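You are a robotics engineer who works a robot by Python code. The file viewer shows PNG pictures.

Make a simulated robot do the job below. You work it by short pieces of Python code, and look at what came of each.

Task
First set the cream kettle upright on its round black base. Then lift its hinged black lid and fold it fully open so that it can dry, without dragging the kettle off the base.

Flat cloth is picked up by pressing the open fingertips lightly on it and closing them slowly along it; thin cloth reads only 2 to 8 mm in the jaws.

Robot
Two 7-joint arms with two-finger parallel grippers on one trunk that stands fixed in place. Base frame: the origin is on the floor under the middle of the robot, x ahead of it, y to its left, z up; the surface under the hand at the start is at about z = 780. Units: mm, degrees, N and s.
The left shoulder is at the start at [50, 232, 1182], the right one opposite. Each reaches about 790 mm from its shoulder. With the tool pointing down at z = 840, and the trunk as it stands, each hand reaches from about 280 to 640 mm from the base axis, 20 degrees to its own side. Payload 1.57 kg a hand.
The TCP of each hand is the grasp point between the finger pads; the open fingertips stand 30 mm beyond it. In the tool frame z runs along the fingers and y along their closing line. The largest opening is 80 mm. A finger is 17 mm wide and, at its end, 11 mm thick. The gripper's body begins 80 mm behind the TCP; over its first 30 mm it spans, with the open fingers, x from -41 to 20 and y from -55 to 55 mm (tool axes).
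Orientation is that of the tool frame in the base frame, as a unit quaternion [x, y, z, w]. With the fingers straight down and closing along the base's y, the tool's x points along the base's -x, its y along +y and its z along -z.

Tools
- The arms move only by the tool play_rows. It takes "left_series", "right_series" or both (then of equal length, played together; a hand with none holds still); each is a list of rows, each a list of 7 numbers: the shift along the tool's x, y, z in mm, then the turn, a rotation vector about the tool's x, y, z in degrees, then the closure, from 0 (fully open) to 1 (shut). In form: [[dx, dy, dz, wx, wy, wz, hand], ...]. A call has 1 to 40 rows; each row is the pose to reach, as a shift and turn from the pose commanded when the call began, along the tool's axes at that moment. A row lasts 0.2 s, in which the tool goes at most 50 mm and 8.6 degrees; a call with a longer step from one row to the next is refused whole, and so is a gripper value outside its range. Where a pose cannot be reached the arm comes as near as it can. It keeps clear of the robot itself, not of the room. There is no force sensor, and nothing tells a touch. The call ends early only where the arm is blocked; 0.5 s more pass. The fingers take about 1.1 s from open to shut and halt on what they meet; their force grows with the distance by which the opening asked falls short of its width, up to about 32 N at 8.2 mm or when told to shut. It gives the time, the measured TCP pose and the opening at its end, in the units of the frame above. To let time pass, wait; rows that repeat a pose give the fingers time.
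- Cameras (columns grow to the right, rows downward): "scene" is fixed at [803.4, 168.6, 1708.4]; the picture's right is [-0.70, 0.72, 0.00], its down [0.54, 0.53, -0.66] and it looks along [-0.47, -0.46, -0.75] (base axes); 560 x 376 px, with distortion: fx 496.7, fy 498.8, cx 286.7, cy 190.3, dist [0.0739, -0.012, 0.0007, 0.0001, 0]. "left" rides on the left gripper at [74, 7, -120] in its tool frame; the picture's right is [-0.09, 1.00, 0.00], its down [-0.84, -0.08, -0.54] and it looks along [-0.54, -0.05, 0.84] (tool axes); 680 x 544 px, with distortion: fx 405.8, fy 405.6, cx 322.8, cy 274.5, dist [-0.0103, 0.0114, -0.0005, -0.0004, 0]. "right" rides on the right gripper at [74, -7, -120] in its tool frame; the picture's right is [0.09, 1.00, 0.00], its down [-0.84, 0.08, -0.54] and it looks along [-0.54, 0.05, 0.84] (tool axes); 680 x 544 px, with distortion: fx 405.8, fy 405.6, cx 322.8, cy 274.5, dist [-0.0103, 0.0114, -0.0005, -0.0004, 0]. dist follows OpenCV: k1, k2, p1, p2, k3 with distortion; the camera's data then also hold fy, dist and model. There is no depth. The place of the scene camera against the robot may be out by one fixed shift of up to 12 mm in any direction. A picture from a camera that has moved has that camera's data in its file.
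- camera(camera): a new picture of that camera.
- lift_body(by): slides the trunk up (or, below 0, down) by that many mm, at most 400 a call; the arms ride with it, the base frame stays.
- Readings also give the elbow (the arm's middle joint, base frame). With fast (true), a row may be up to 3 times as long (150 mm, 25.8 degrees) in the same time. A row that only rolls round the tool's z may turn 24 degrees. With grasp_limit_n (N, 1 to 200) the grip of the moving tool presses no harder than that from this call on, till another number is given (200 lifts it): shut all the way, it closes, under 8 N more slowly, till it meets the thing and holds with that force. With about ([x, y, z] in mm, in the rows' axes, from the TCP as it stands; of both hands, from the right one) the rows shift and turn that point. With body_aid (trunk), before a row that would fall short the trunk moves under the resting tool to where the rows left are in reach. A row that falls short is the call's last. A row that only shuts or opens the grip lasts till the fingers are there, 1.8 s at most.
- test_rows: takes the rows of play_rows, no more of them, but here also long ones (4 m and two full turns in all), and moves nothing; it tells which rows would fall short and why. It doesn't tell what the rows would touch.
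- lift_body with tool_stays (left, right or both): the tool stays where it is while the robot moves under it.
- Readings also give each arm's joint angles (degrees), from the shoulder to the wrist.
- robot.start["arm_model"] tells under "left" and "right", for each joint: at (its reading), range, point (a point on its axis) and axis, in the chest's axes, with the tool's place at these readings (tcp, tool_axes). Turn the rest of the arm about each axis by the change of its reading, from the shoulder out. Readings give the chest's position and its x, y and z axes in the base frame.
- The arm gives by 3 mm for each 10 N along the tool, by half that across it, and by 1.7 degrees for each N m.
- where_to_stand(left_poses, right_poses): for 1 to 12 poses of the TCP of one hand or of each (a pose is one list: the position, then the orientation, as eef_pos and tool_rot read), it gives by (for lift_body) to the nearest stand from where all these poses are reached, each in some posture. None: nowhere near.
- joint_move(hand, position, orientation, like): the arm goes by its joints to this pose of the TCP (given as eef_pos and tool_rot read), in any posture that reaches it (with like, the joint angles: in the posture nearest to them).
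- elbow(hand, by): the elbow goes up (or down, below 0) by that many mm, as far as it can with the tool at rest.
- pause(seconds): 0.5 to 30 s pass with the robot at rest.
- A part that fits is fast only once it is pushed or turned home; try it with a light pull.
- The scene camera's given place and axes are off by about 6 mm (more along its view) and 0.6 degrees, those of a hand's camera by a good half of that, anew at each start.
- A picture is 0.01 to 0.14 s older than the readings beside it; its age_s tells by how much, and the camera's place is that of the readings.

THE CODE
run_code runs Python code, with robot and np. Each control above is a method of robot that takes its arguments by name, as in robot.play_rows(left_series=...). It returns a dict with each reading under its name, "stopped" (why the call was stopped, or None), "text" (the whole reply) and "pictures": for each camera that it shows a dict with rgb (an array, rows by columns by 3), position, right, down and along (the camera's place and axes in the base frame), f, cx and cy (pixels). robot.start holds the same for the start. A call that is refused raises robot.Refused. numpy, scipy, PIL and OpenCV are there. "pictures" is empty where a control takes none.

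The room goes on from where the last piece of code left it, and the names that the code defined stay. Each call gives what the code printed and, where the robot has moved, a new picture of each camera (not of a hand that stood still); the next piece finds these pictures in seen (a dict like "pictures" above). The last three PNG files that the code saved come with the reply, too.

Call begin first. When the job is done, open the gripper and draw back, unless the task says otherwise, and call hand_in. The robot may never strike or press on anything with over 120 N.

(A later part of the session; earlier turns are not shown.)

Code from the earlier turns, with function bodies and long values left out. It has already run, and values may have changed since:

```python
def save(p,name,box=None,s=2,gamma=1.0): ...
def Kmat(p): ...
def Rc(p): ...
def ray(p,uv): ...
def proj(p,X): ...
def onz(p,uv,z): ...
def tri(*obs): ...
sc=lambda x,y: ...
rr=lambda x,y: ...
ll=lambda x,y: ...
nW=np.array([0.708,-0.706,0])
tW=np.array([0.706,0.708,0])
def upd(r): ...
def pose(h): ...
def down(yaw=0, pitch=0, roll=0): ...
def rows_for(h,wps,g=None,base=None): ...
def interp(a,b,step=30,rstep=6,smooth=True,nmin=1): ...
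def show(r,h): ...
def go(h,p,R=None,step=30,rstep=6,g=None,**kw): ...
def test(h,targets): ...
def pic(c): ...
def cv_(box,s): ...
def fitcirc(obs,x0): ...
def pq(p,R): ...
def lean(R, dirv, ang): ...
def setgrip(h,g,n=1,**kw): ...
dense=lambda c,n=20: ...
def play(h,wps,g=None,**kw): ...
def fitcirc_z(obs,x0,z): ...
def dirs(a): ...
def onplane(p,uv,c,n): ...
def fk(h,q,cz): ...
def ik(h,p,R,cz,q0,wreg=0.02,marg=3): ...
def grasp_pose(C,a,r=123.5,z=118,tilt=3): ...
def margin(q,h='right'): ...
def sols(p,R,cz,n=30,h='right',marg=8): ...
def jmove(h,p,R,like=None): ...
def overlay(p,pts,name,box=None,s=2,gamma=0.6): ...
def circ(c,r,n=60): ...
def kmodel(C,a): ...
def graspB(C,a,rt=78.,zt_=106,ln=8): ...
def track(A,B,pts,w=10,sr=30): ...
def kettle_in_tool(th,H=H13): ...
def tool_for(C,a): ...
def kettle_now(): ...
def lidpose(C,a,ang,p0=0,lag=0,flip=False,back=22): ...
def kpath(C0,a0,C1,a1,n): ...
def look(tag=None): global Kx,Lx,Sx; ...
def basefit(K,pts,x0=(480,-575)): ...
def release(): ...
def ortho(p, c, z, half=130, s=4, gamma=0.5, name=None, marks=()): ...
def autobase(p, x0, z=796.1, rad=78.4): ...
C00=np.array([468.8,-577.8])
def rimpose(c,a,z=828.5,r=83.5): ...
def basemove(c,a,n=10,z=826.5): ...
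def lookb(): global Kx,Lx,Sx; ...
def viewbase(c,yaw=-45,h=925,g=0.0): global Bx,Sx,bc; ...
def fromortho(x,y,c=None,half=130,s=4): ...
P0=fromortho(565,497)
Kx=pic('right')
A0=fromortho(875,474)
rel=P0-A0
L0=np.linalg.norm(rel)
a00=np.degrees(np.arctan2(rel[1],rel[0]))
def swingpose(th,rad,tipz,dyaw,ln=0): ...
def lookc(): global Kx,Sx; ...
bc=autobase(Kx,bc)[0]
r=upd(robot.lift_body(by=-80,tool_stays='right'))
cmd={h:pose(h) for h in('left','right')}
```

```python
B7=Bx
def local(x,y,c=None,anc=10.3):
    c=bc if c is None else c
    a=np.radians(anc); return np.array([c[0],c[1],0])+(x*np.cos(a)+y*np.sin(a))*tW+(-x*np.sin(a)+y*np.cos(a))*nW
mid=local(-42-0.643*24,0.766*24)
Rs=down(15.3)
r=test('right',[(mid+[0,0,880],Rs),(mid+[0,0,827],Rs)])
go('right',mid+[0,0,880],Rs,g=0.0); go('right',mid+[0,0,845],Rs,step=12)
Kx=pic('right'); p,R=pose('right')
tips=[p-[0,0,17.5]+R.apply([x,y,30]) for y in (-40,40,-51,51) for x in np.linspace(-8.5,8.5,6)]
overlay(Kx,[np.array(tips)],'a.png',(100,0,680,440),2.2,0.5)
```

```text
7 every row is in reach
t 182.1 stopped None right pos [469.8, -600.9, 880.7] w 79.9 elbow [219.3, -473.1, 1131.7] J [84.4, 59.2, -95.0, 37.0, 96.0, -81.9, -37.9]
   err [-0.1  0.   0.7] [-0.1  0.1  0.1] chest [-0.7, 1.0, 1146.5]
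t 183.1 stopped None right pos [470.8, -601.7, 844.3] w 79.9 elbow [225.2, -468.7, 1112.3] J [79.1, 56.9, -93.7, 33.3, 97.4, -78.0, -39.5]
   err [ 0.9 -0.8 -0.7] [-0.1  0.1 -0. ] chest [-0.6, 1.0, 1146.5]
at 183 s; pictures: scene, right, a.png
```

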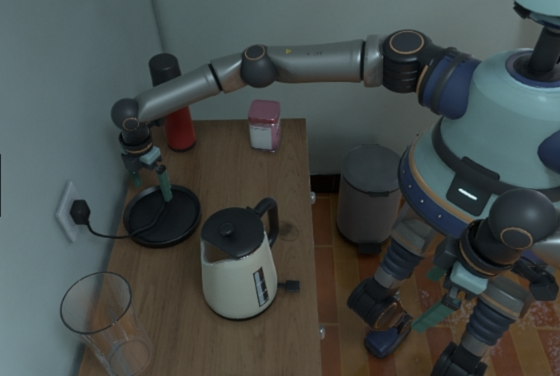

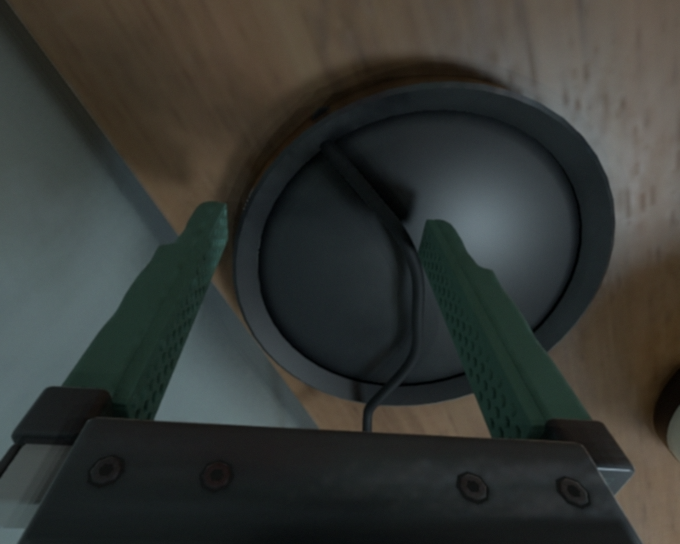

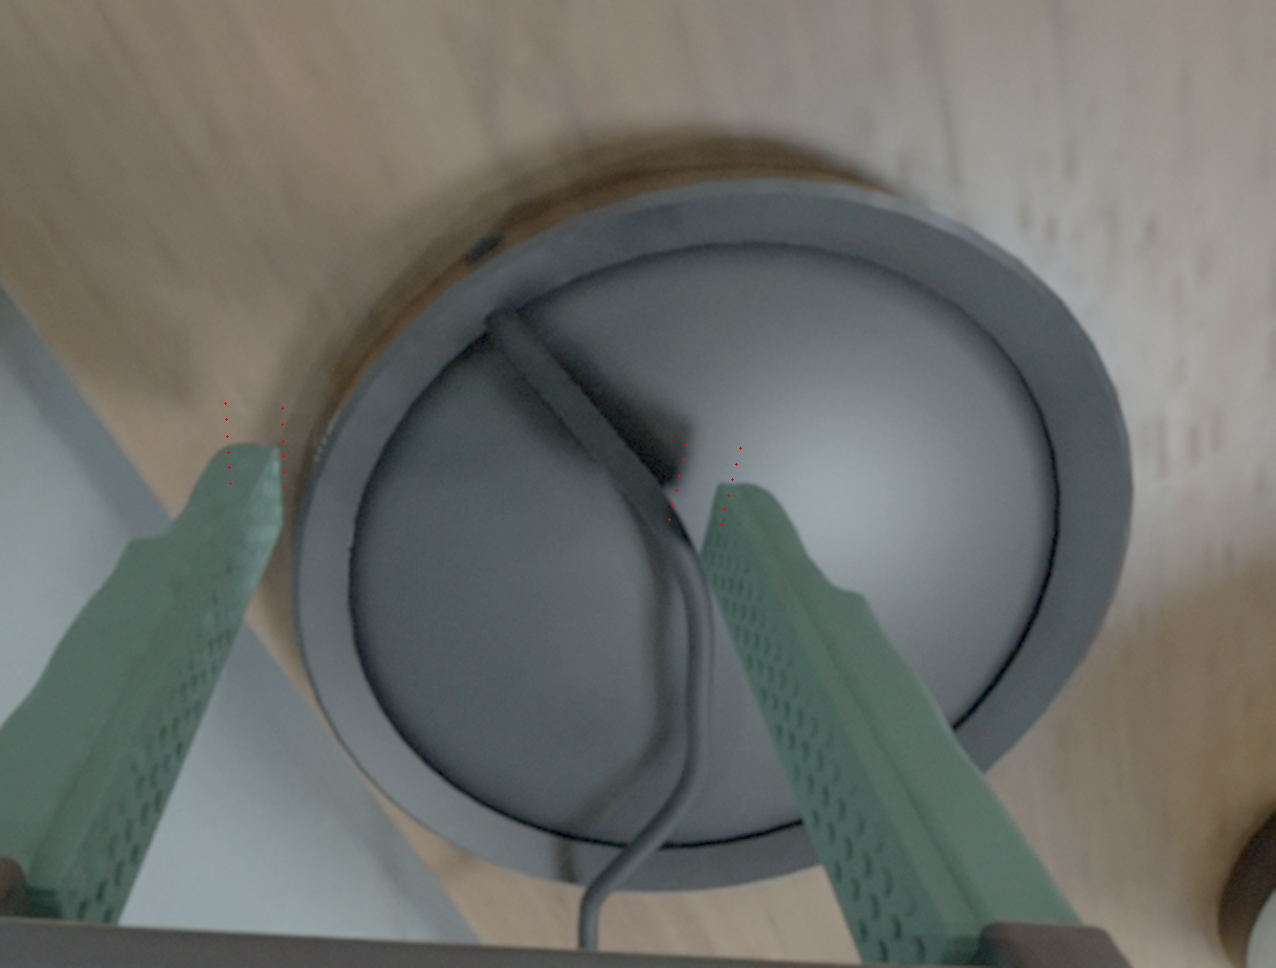

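```python
pm=mid+Rs.apply([2.5,0.8,0])+[0,0,827.3]
go('right',pm,Rs,step=5)
ims=[pic('right')['rgb'][60:400,180:620]]
for F in (1.5,3):
    setgrip('right',1.0,1,grasp_limit_n=F)
    r=upd(robot.pause(seconds=2.5)); print(F,r['right_gripper_width'],r['right_eef_pos'])
    Kx=pic('right'); ims.append(Kx['rgb'][60:400,180:620])
for im,n in zip(ims,'abc'): save(im,n+'.png',None,2.5,0.5)
```

```text
t 184.4 stopped None right pos [466.7, -602.2, 825.4] w 79.9 elbow [226.0, -466.1, 1099.9] J [76.3, 56.2, -93.0, 31.7, 98.2, -76.1, -40.5]
   err [-0.6 -1.4 -1.9] [-0.1  0.1 -0. ] chest [-0.7, 1.0, 1146.5]
t 189.6 stopped None right pos [466.5, -602.6, 825.8] w 60.5 elbow [225.0, -467.9, 1109.0] J [79.4, 56.6, -100.2, 32.8, 102.8, -74.7, -40.1]
   err [-0.8 -1.8 -1.5] [-0.4  0.1 -0.2] chest [0.7, 1.2, 1142.1]
1.5 60.1 [466.4, -602.6, 825.8]
t 193.9 stopped None right pos [467.3, -601.8, 826.6] w 46.0 elbow [223.4, -468.3, 1103.6] J [79.3, 56.7, -99.8, 32.5, 103.1, -74.8, -40.6]
   err [-0.  -1.  -0.7] [ 0.1 -0.2 -0.1] chest [0.6, 1.2, 1142.1]
3 33.8 [466.8, -601.6, 826.6]
at 197 s; pictures: scene, right, a.png, b.png, c.png
```

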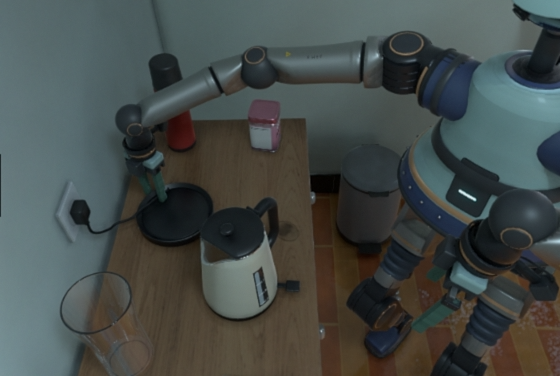

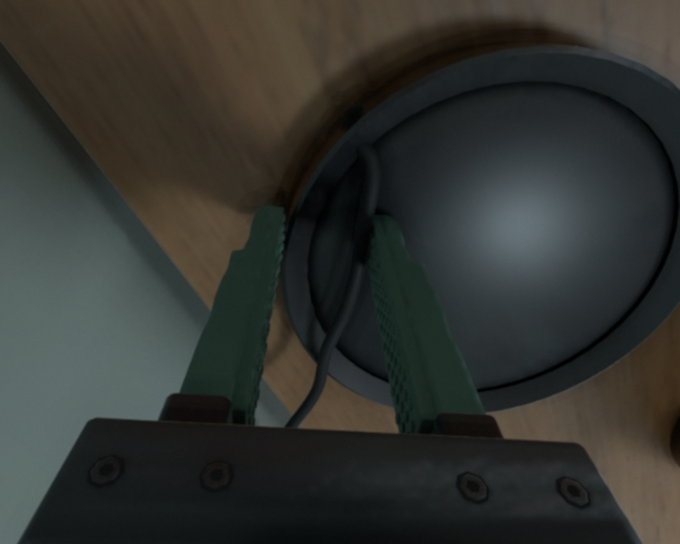

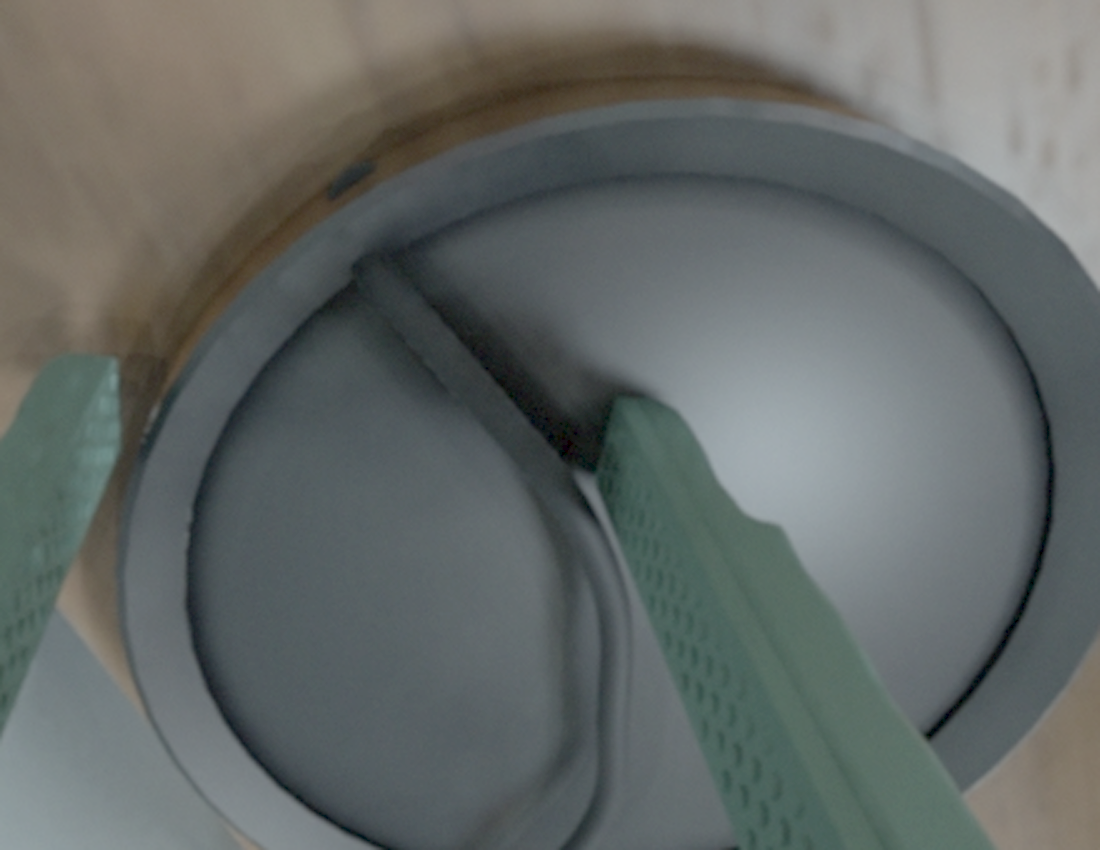

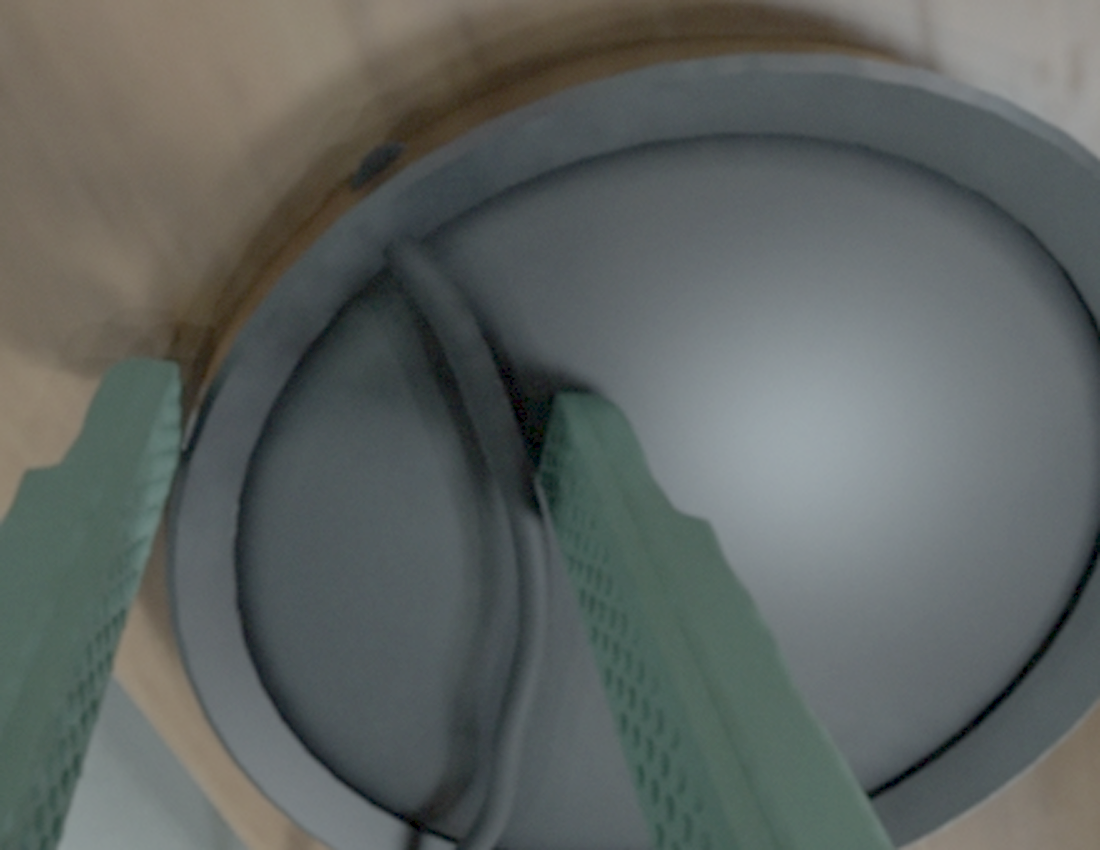

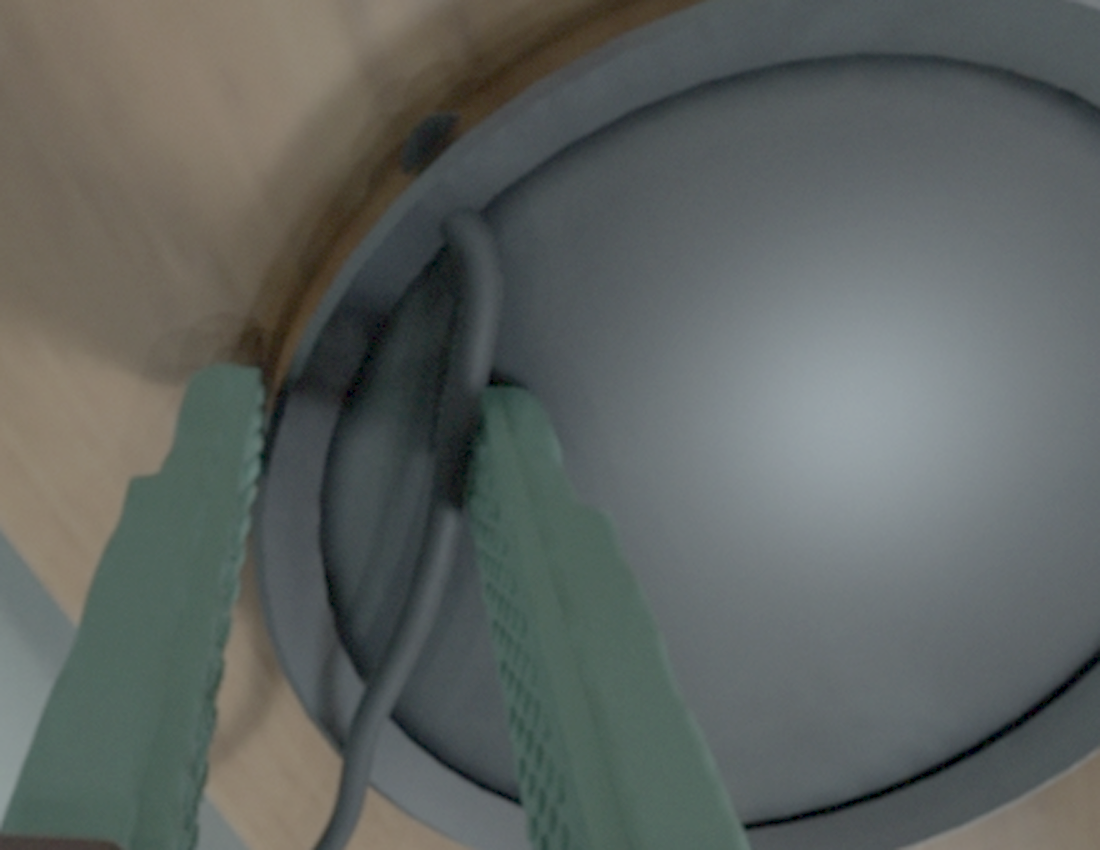

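```python
ims=[]
r=upd(robot.pause(seconds=3)); print(3,r['right_gripper_width']); ims.append(pic('right')['rgb'][60:400,180:620])
setgrip('right',0.86,1,grasp_limit_n=5)
r=upd(robot.pause(seconds=2.5)); print(5,r['right_gripper_width'],r['right_eef_pos'])
Kx=pic('right'); ims.append(Kx['rgb'][60:400,180:620])
for im,n in zip(ims,'ab'): save(im,n+'.png',None,2.5,0.5)
save(pic('scene'),'c.png',(60,150,220,270),7,0.5)
```

```text
3 33.5
t 207.2 stopped None right pos [467.2, -601.6, 826.4] w 25.8 elbow [223.6, -470.0, 1109.0] J [79.3, 56.9, -99.8, 33.1, 102.8, -74.7, -40.1]
   err [-0.1 -0.8 -0.9] [ 0.  -0.2 -0.2] chest [0.7, 1.1, 1142.1]
5 24.5 [467.2, -601.5, 826.3]
at 212 s; pictures: scene, right, a.png, b.png, c.png
```

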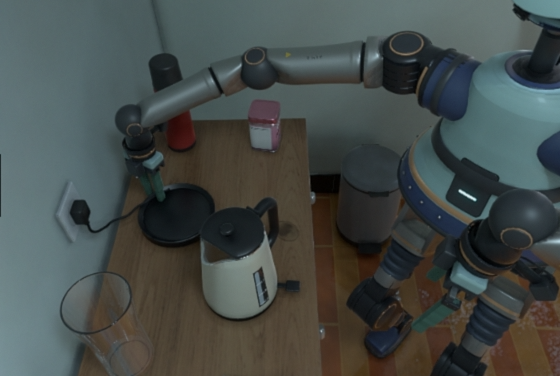

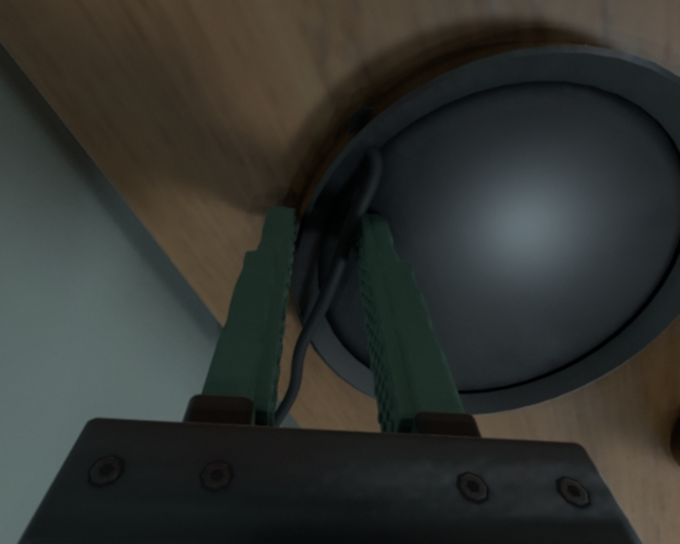

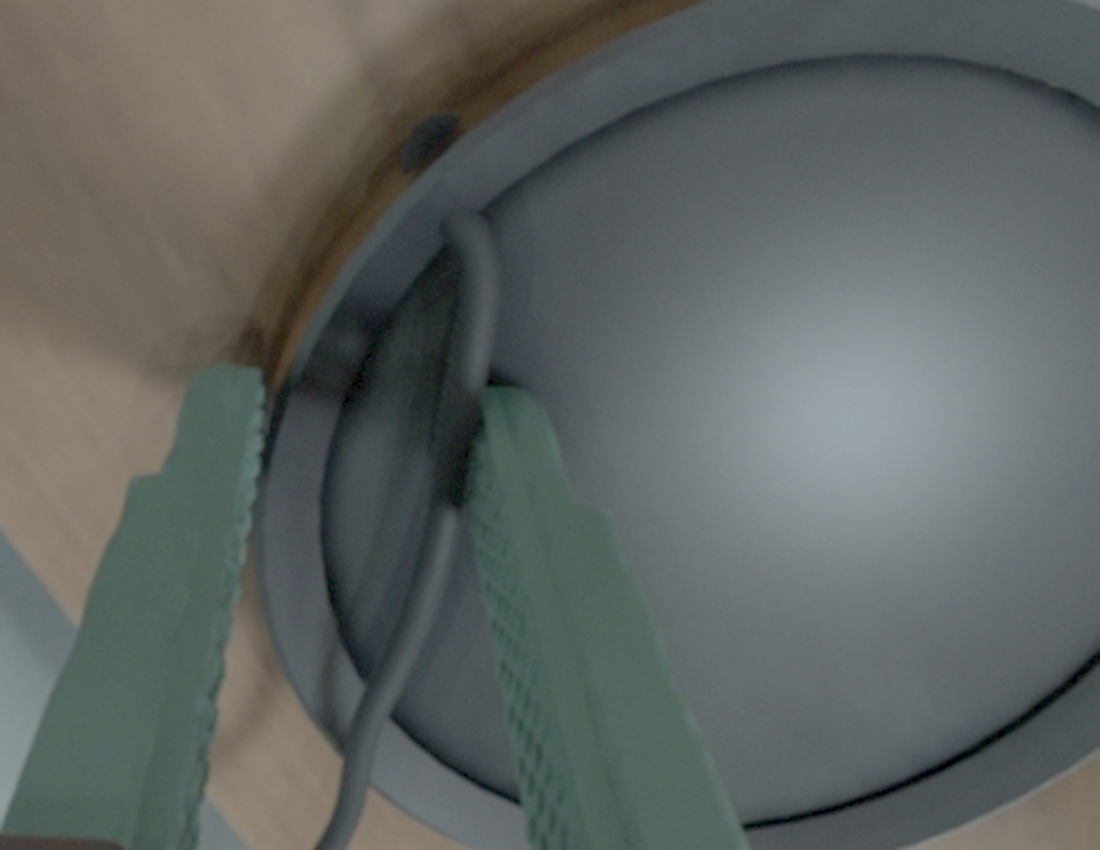

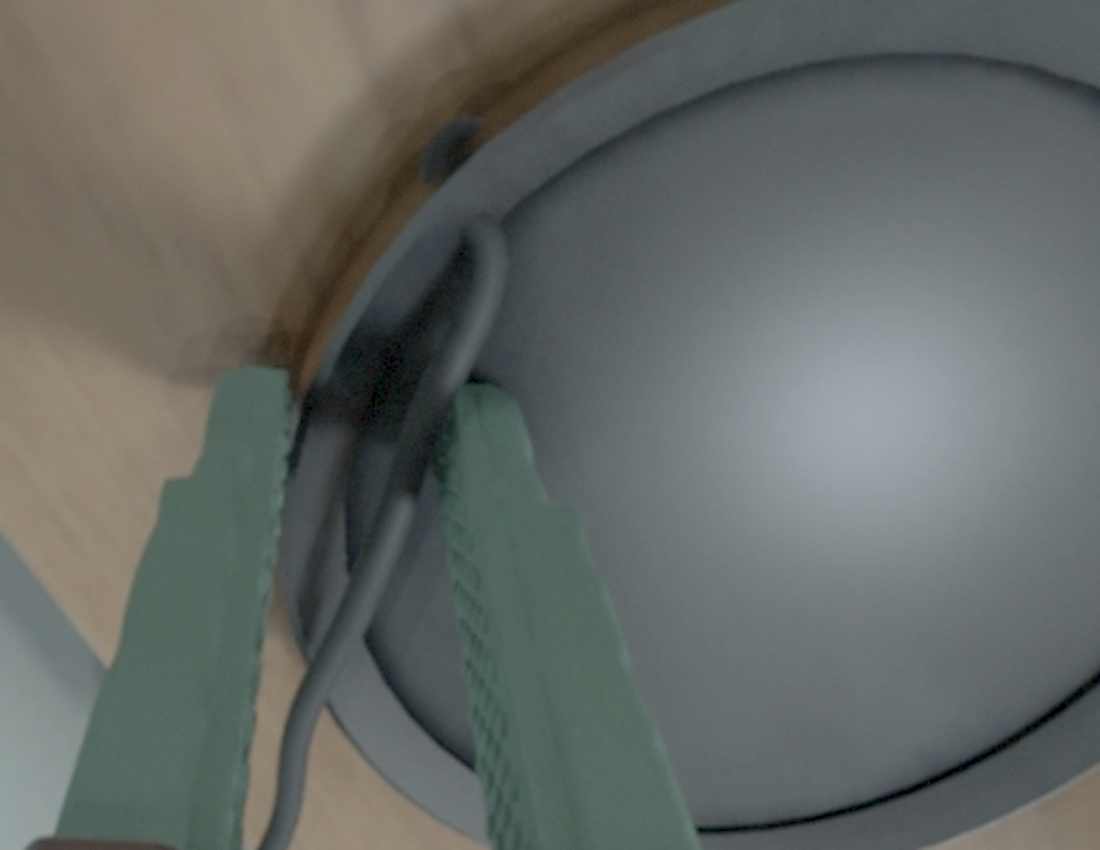

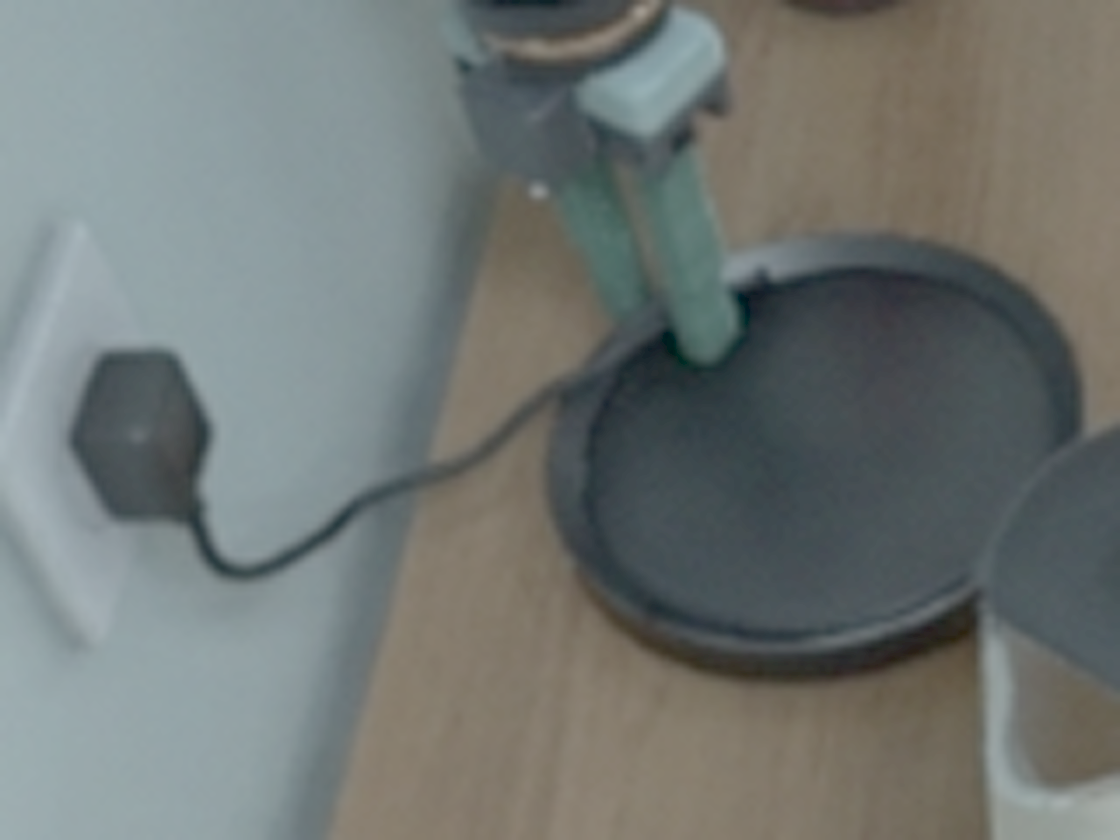

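```python
ims=[]
setgrip('right',0.9,1,grasp_limit_n=8)
r=upd(robot.pause(seconds=1.5)); print(8,r['right_gripper_width'],r['right_eef_pos'])
Kx=pic('right'); Ksq=Kx; save(Kx,'a.png',(250,90,450,330),5,0.45)
o=autobase(Kx,bc+np.array([-5,28])); print(o)
ortho(Kx,o[0],800,130,4,name='b.png',marks=[circ([*o[0],0],76,120)])
save(pic('scene'),'c.png',(60,150,220,270),7,0.5)
```

```text
t 216.6 stopped None right pos [467.3, -601.8, 827.0] w 8.5 elbow [227.1, -466.4, 1106.7] J [79.1, 56.1, -99.5, 31.4, 103.0, -75.4, -40.8]
   err [-0.  -1.  -0.3] [ 0.1  0.1 -0.2] chest [0.7, 1.4, 1142.1]
8 8.5 [467.2, -601.3, 826.7]
(array([ 460.7, -517.8]), 44, np.float64(0.7007138359520653))
at 218 s; pictures: scene, right, a.png, b.png, c.png
```

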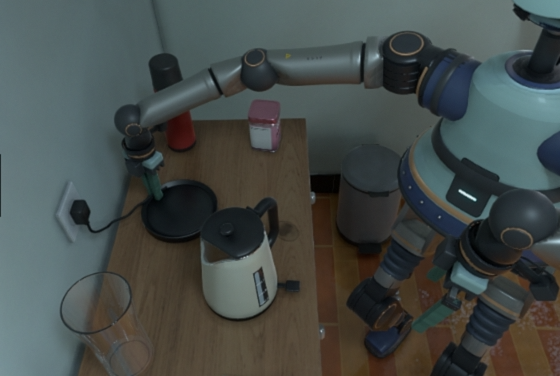

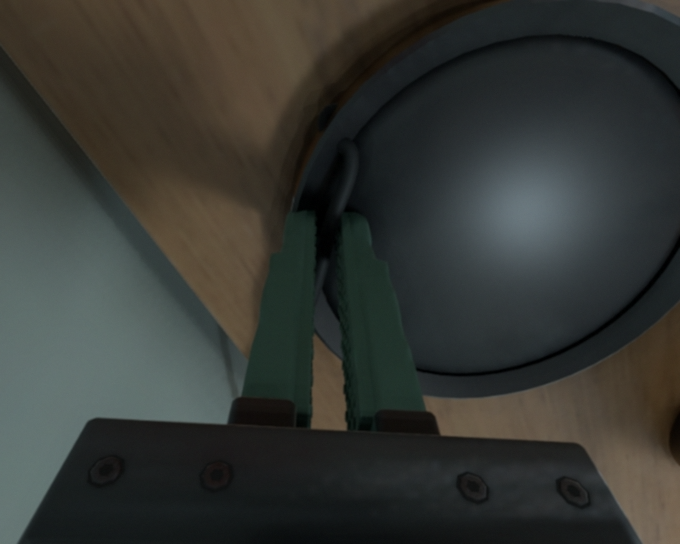

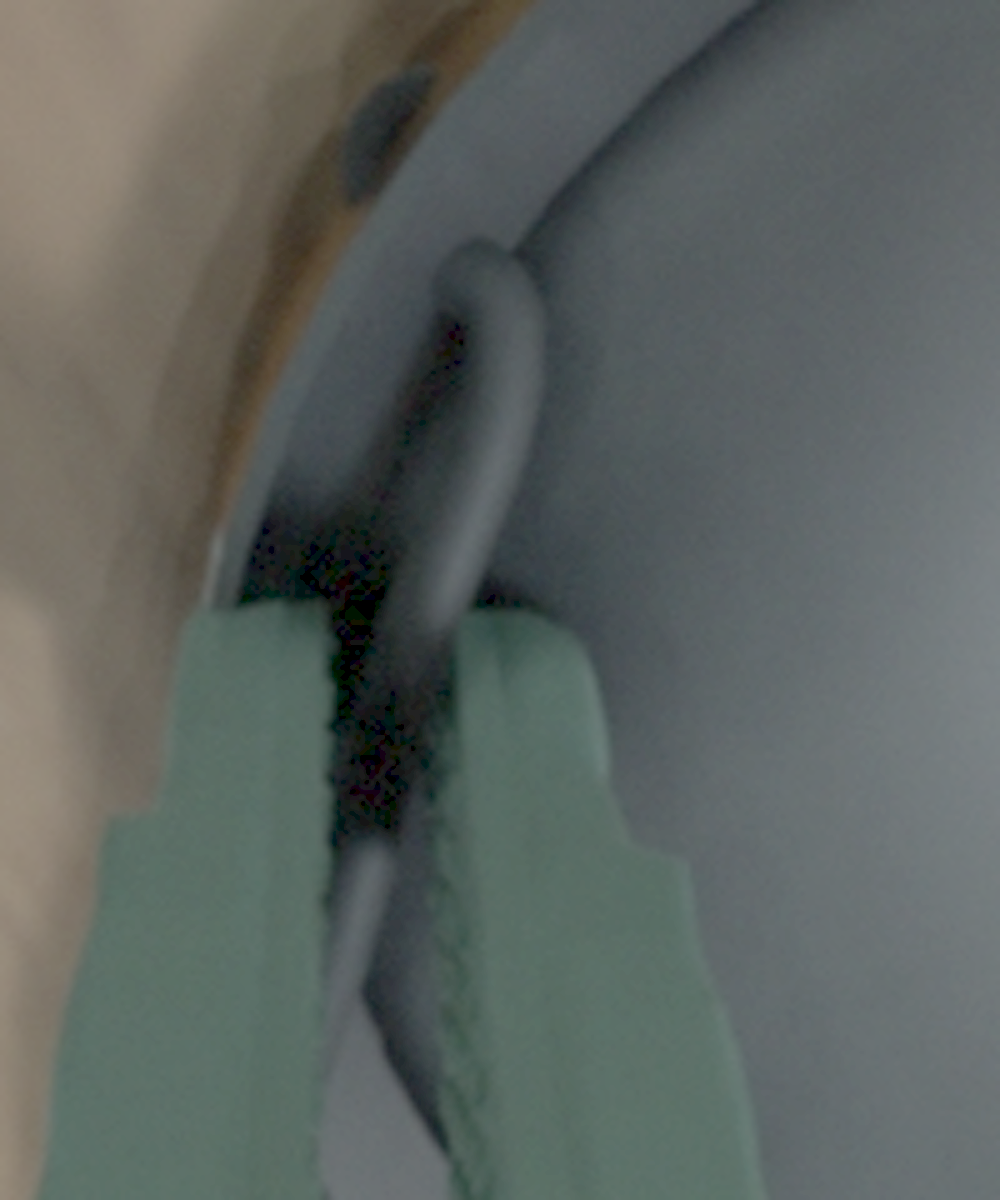

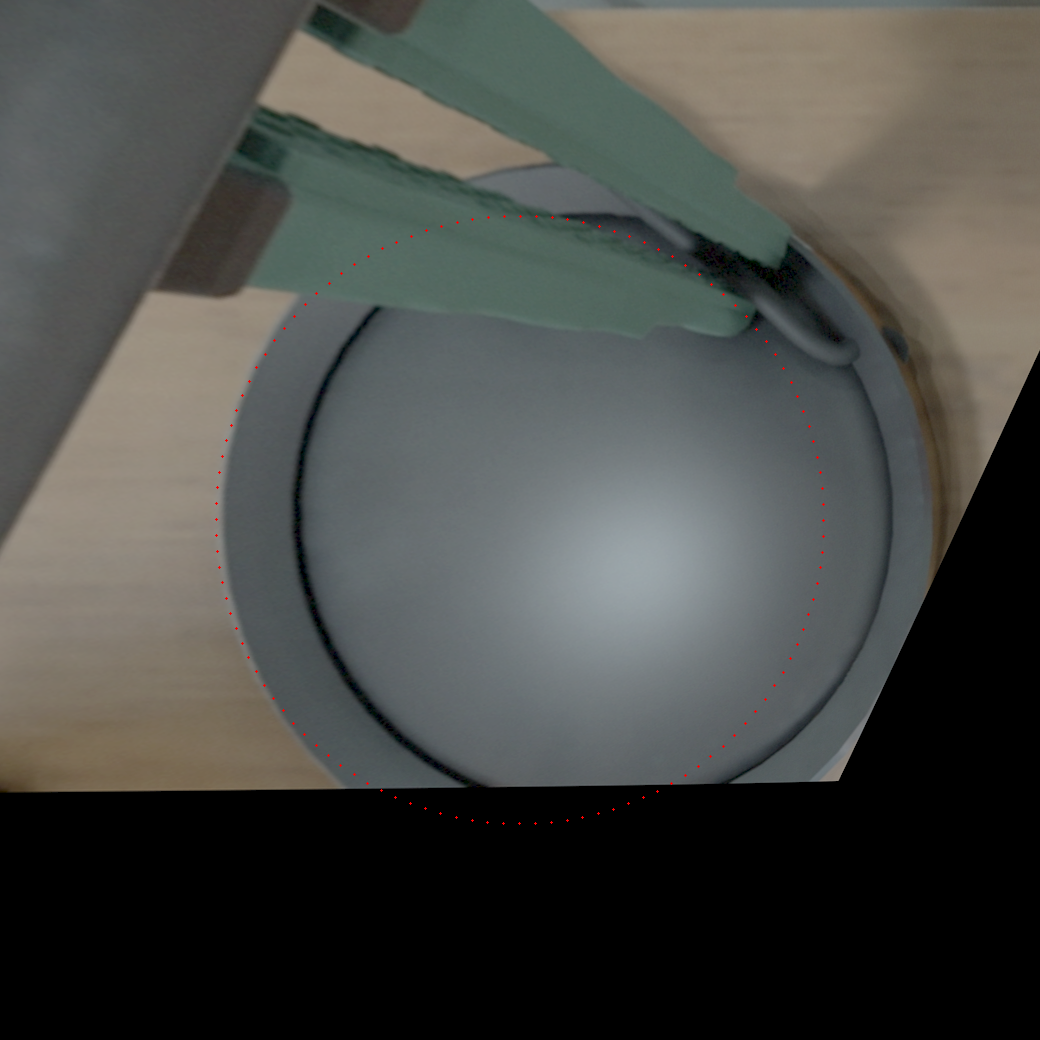

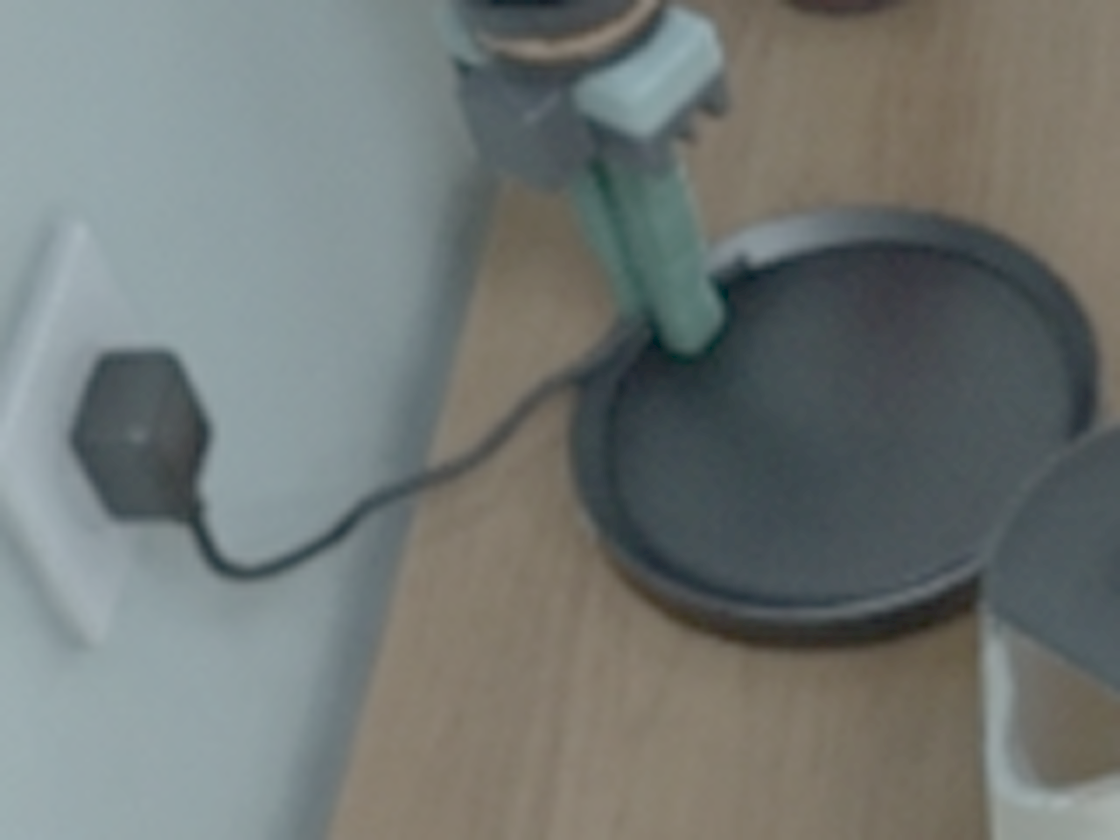

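```python
go('right',cmd['right'][0]+[0,0,3])
r=play('right',[cmd['right']]*8,[0.86,0.8,0.72,0.62,0.5,0.35,0.2,0.1],grasp_limit_n=200)
go('right',cmd['right'][0]+[0,0,25],step=8)
go('right',cmd['right'][0]+[-20,20,50])
viewbase(np.array([452.,-535.]))
```

```text
t 218.6 stopped None right pos [467.4, -602.5, 827.9] w 8.4 elbow [229.3, -465.0, 1107.5] J [79.4, 56.3, -99.5, 31.8, 102.7, -75.7, -40.6]
   err [ 0.1 -1.7 -2.4] [ 0.1  0.1 -0.2] chest [0.8, 1.2, 1142.1]
t 221.7 stopped None right pos [467.6, -602.5, 827.9] w 71.7 elbow [229.3, -465.0, 1107.5] J [79.4, 56.2, -99.4, 31.7, 102.7, -75.6, -41.1]
   err [ 0.3 -1.7 -2.4] [0.2 0.  0.1] chest [0.7, 1.2, 1142.1]
t 223.2 stopped None right pos [465.6, -602.2, 854.5] w 71.7 elbow [217.8, -475.3, 1119.1] J [83.2, 58.9, -99.2, 36.3, 100.3, -78.4, -38.7]
   err [-1.7 -1.4 -0.8] [0.2 0.  0.1] chest [0.7, 1.2, 1142.1]
t 224.1 stopped None right pos [446.5, -582.0, 905.1] w 71.7 elbow [177.1, -499.5, 1140.4] J [91.1, 69.0, -98.3, 56.8, 94.3, -84.1, -27.9]
   err [-0.8 -1.2 -0.2] [ 0.  -0.   0.1] chest [0.7, 1.2, 1142.1]
t 227.2 stopped None right pos [437.1, -522.7, 925.2] w 79.7 elbow [142.4, -515.6, 1148.7] J [91.8, 76.1, -94.9, 81.0, 87.1, -83.8, 50.2]
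   err [-0.8 -1.8  0.2] [ 0.1  0.1 -0.1] chest [-0.8, -0.4, 1147.7]
(array([ 448.6, -534.2]), 87, np.float64(0.9834396387672228)) shift t,n,abs 16.6 -45.1 48.1
at 227 s; pictures: scene, right, a.png, b.png
```

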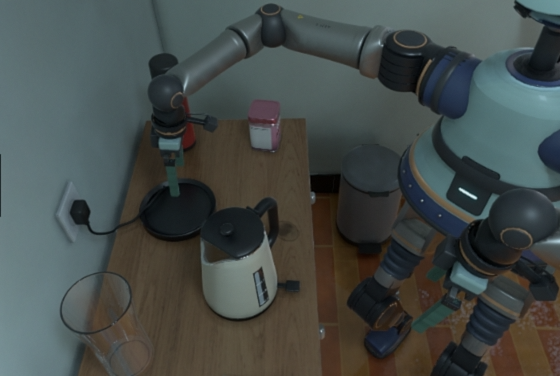

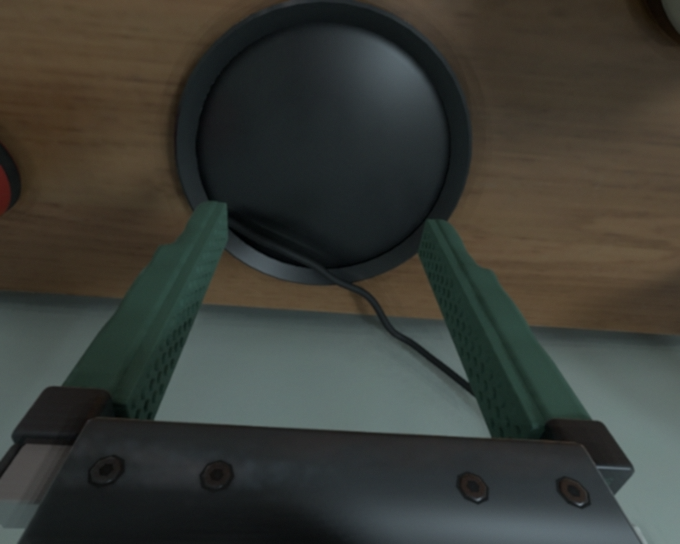

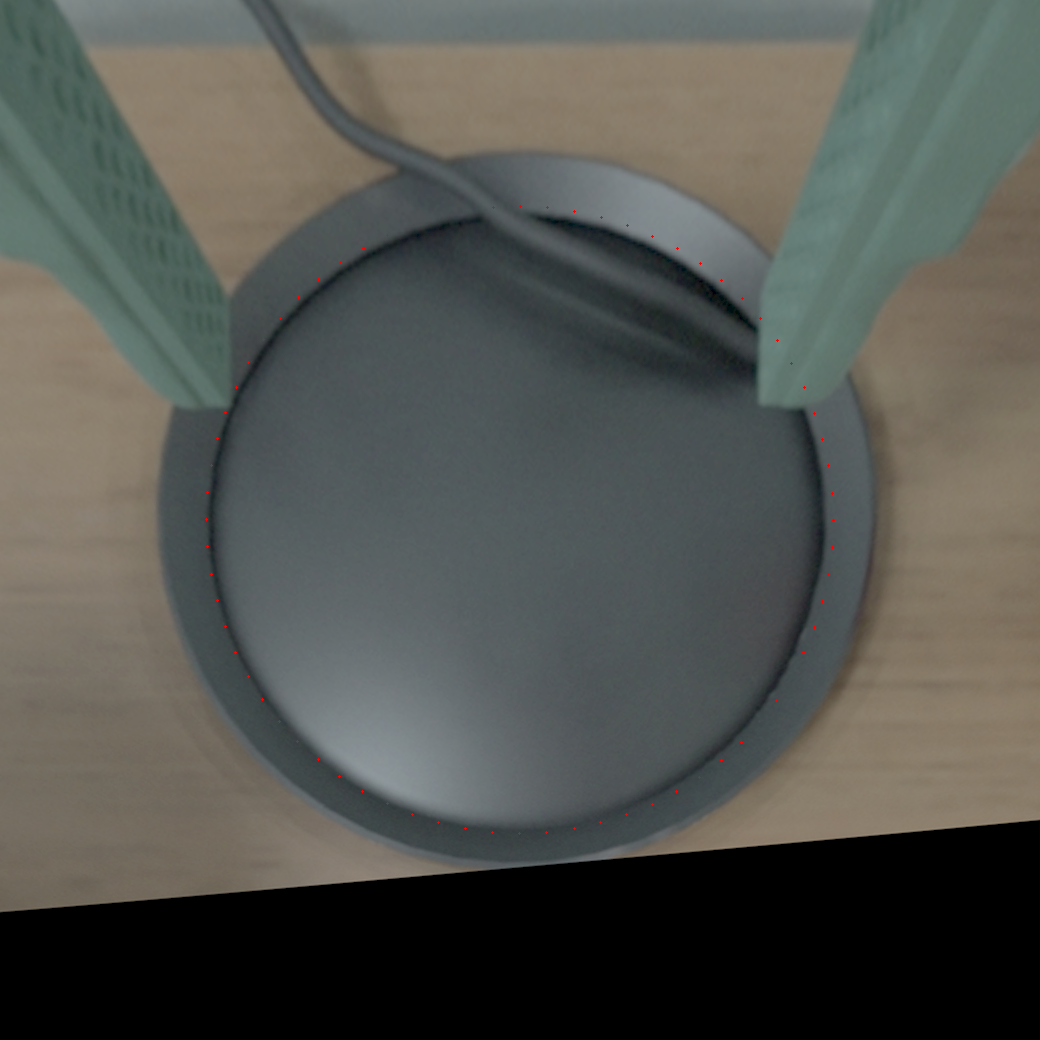

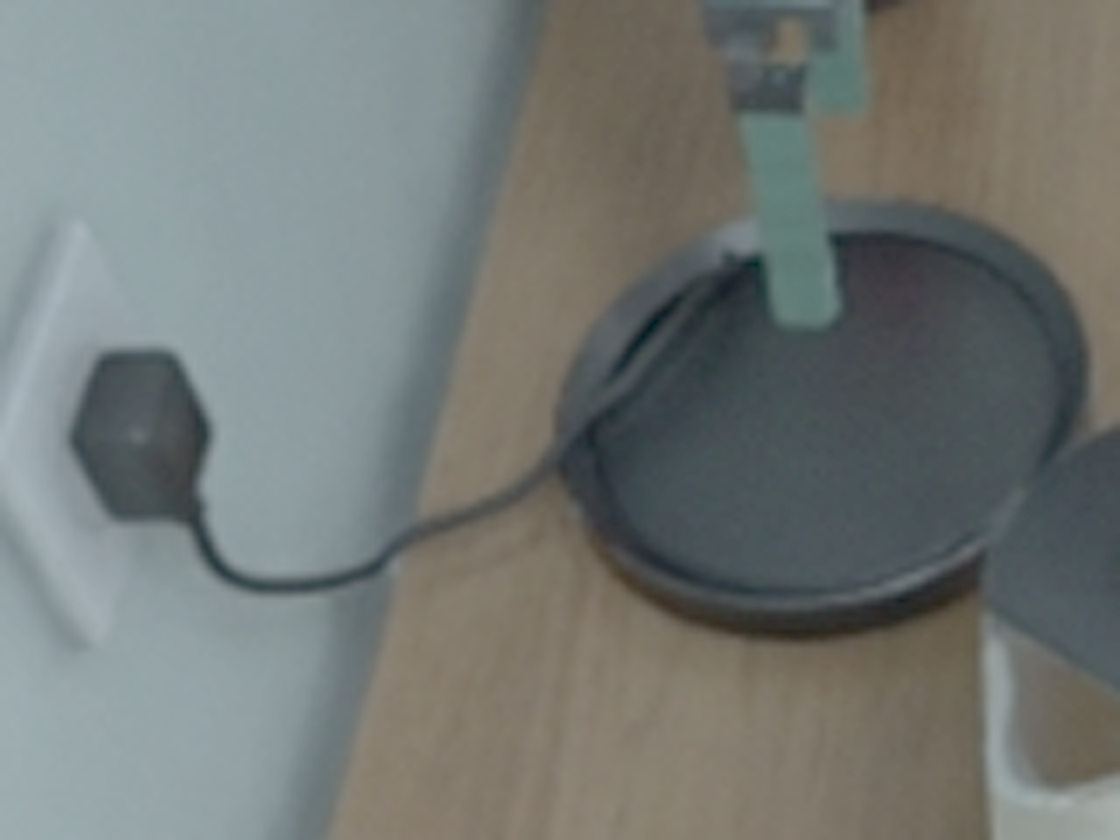

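```python
B8=Bx
def viewfrom(pt,yaw,pitch,dist,row=120,g=0.0):
    # put pt in the middle of the upper picture, dist from the camera
    R=down(yaw,pitch); a=np.arctan((274.5-row)/405.8)
    al=np.array([-0.54,0.05,0.84]); dn=np.array([-0.84,0.08,-0.54]); d=al*np.cos(a)-dn*np.sin(a)
    p=np.array(pt)-R.apply(np.array([74,-7,-120])+dist*d/np.linalg.norm(d)); return p,R
pt=fromortho(680,290)+[0,0,803]
T=[viewfrom(pt,-55,35,230,140),viewfrom(pt,20,15,230,140)]; print(T[0][0],T[1][0])
r=test('right',T)
go('right',*T[0]); V1=pic('right'); save(V1,'a.png',(150,40,550,300),3.4,0.45)
go('right',*T[1]); V2=pic('right'); save(V2,'b.png',(150,40,550,340),3.4,0.45)
```

```text
[ 436.7 -565.   896.8] [ 450.7 -604.9  906.6]
10 every row is in reach
t 229.0 stopped None right pos [437.3, -566.3, 898.0] w 79.7 elbow [95.9, -522.7, 1139.5] J [84.8, 84.6, -99.3, 100.1, 51.0, -67.5, 82.5]
   err [ 0.6 -1.3  1.2] [-0.1  0.   0.1] chest [-0.7, -0.4, 1147.7]
t 233.0 stopped None right pos [451.1, -605.4, 905.8] w 79.7 elbow [137.1, -514.4, 1141.2] J [86.1, 76.5, -93.8, 57.9, 103.0, -71.3, -40.9]
   err [ 0.4 -0.5 -0.8] [-0.1 -0.1  0.1] chest [-0.2, -0.1, 1148.9]
at 233 s; pictures: scene, right, a.png, b.png
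```

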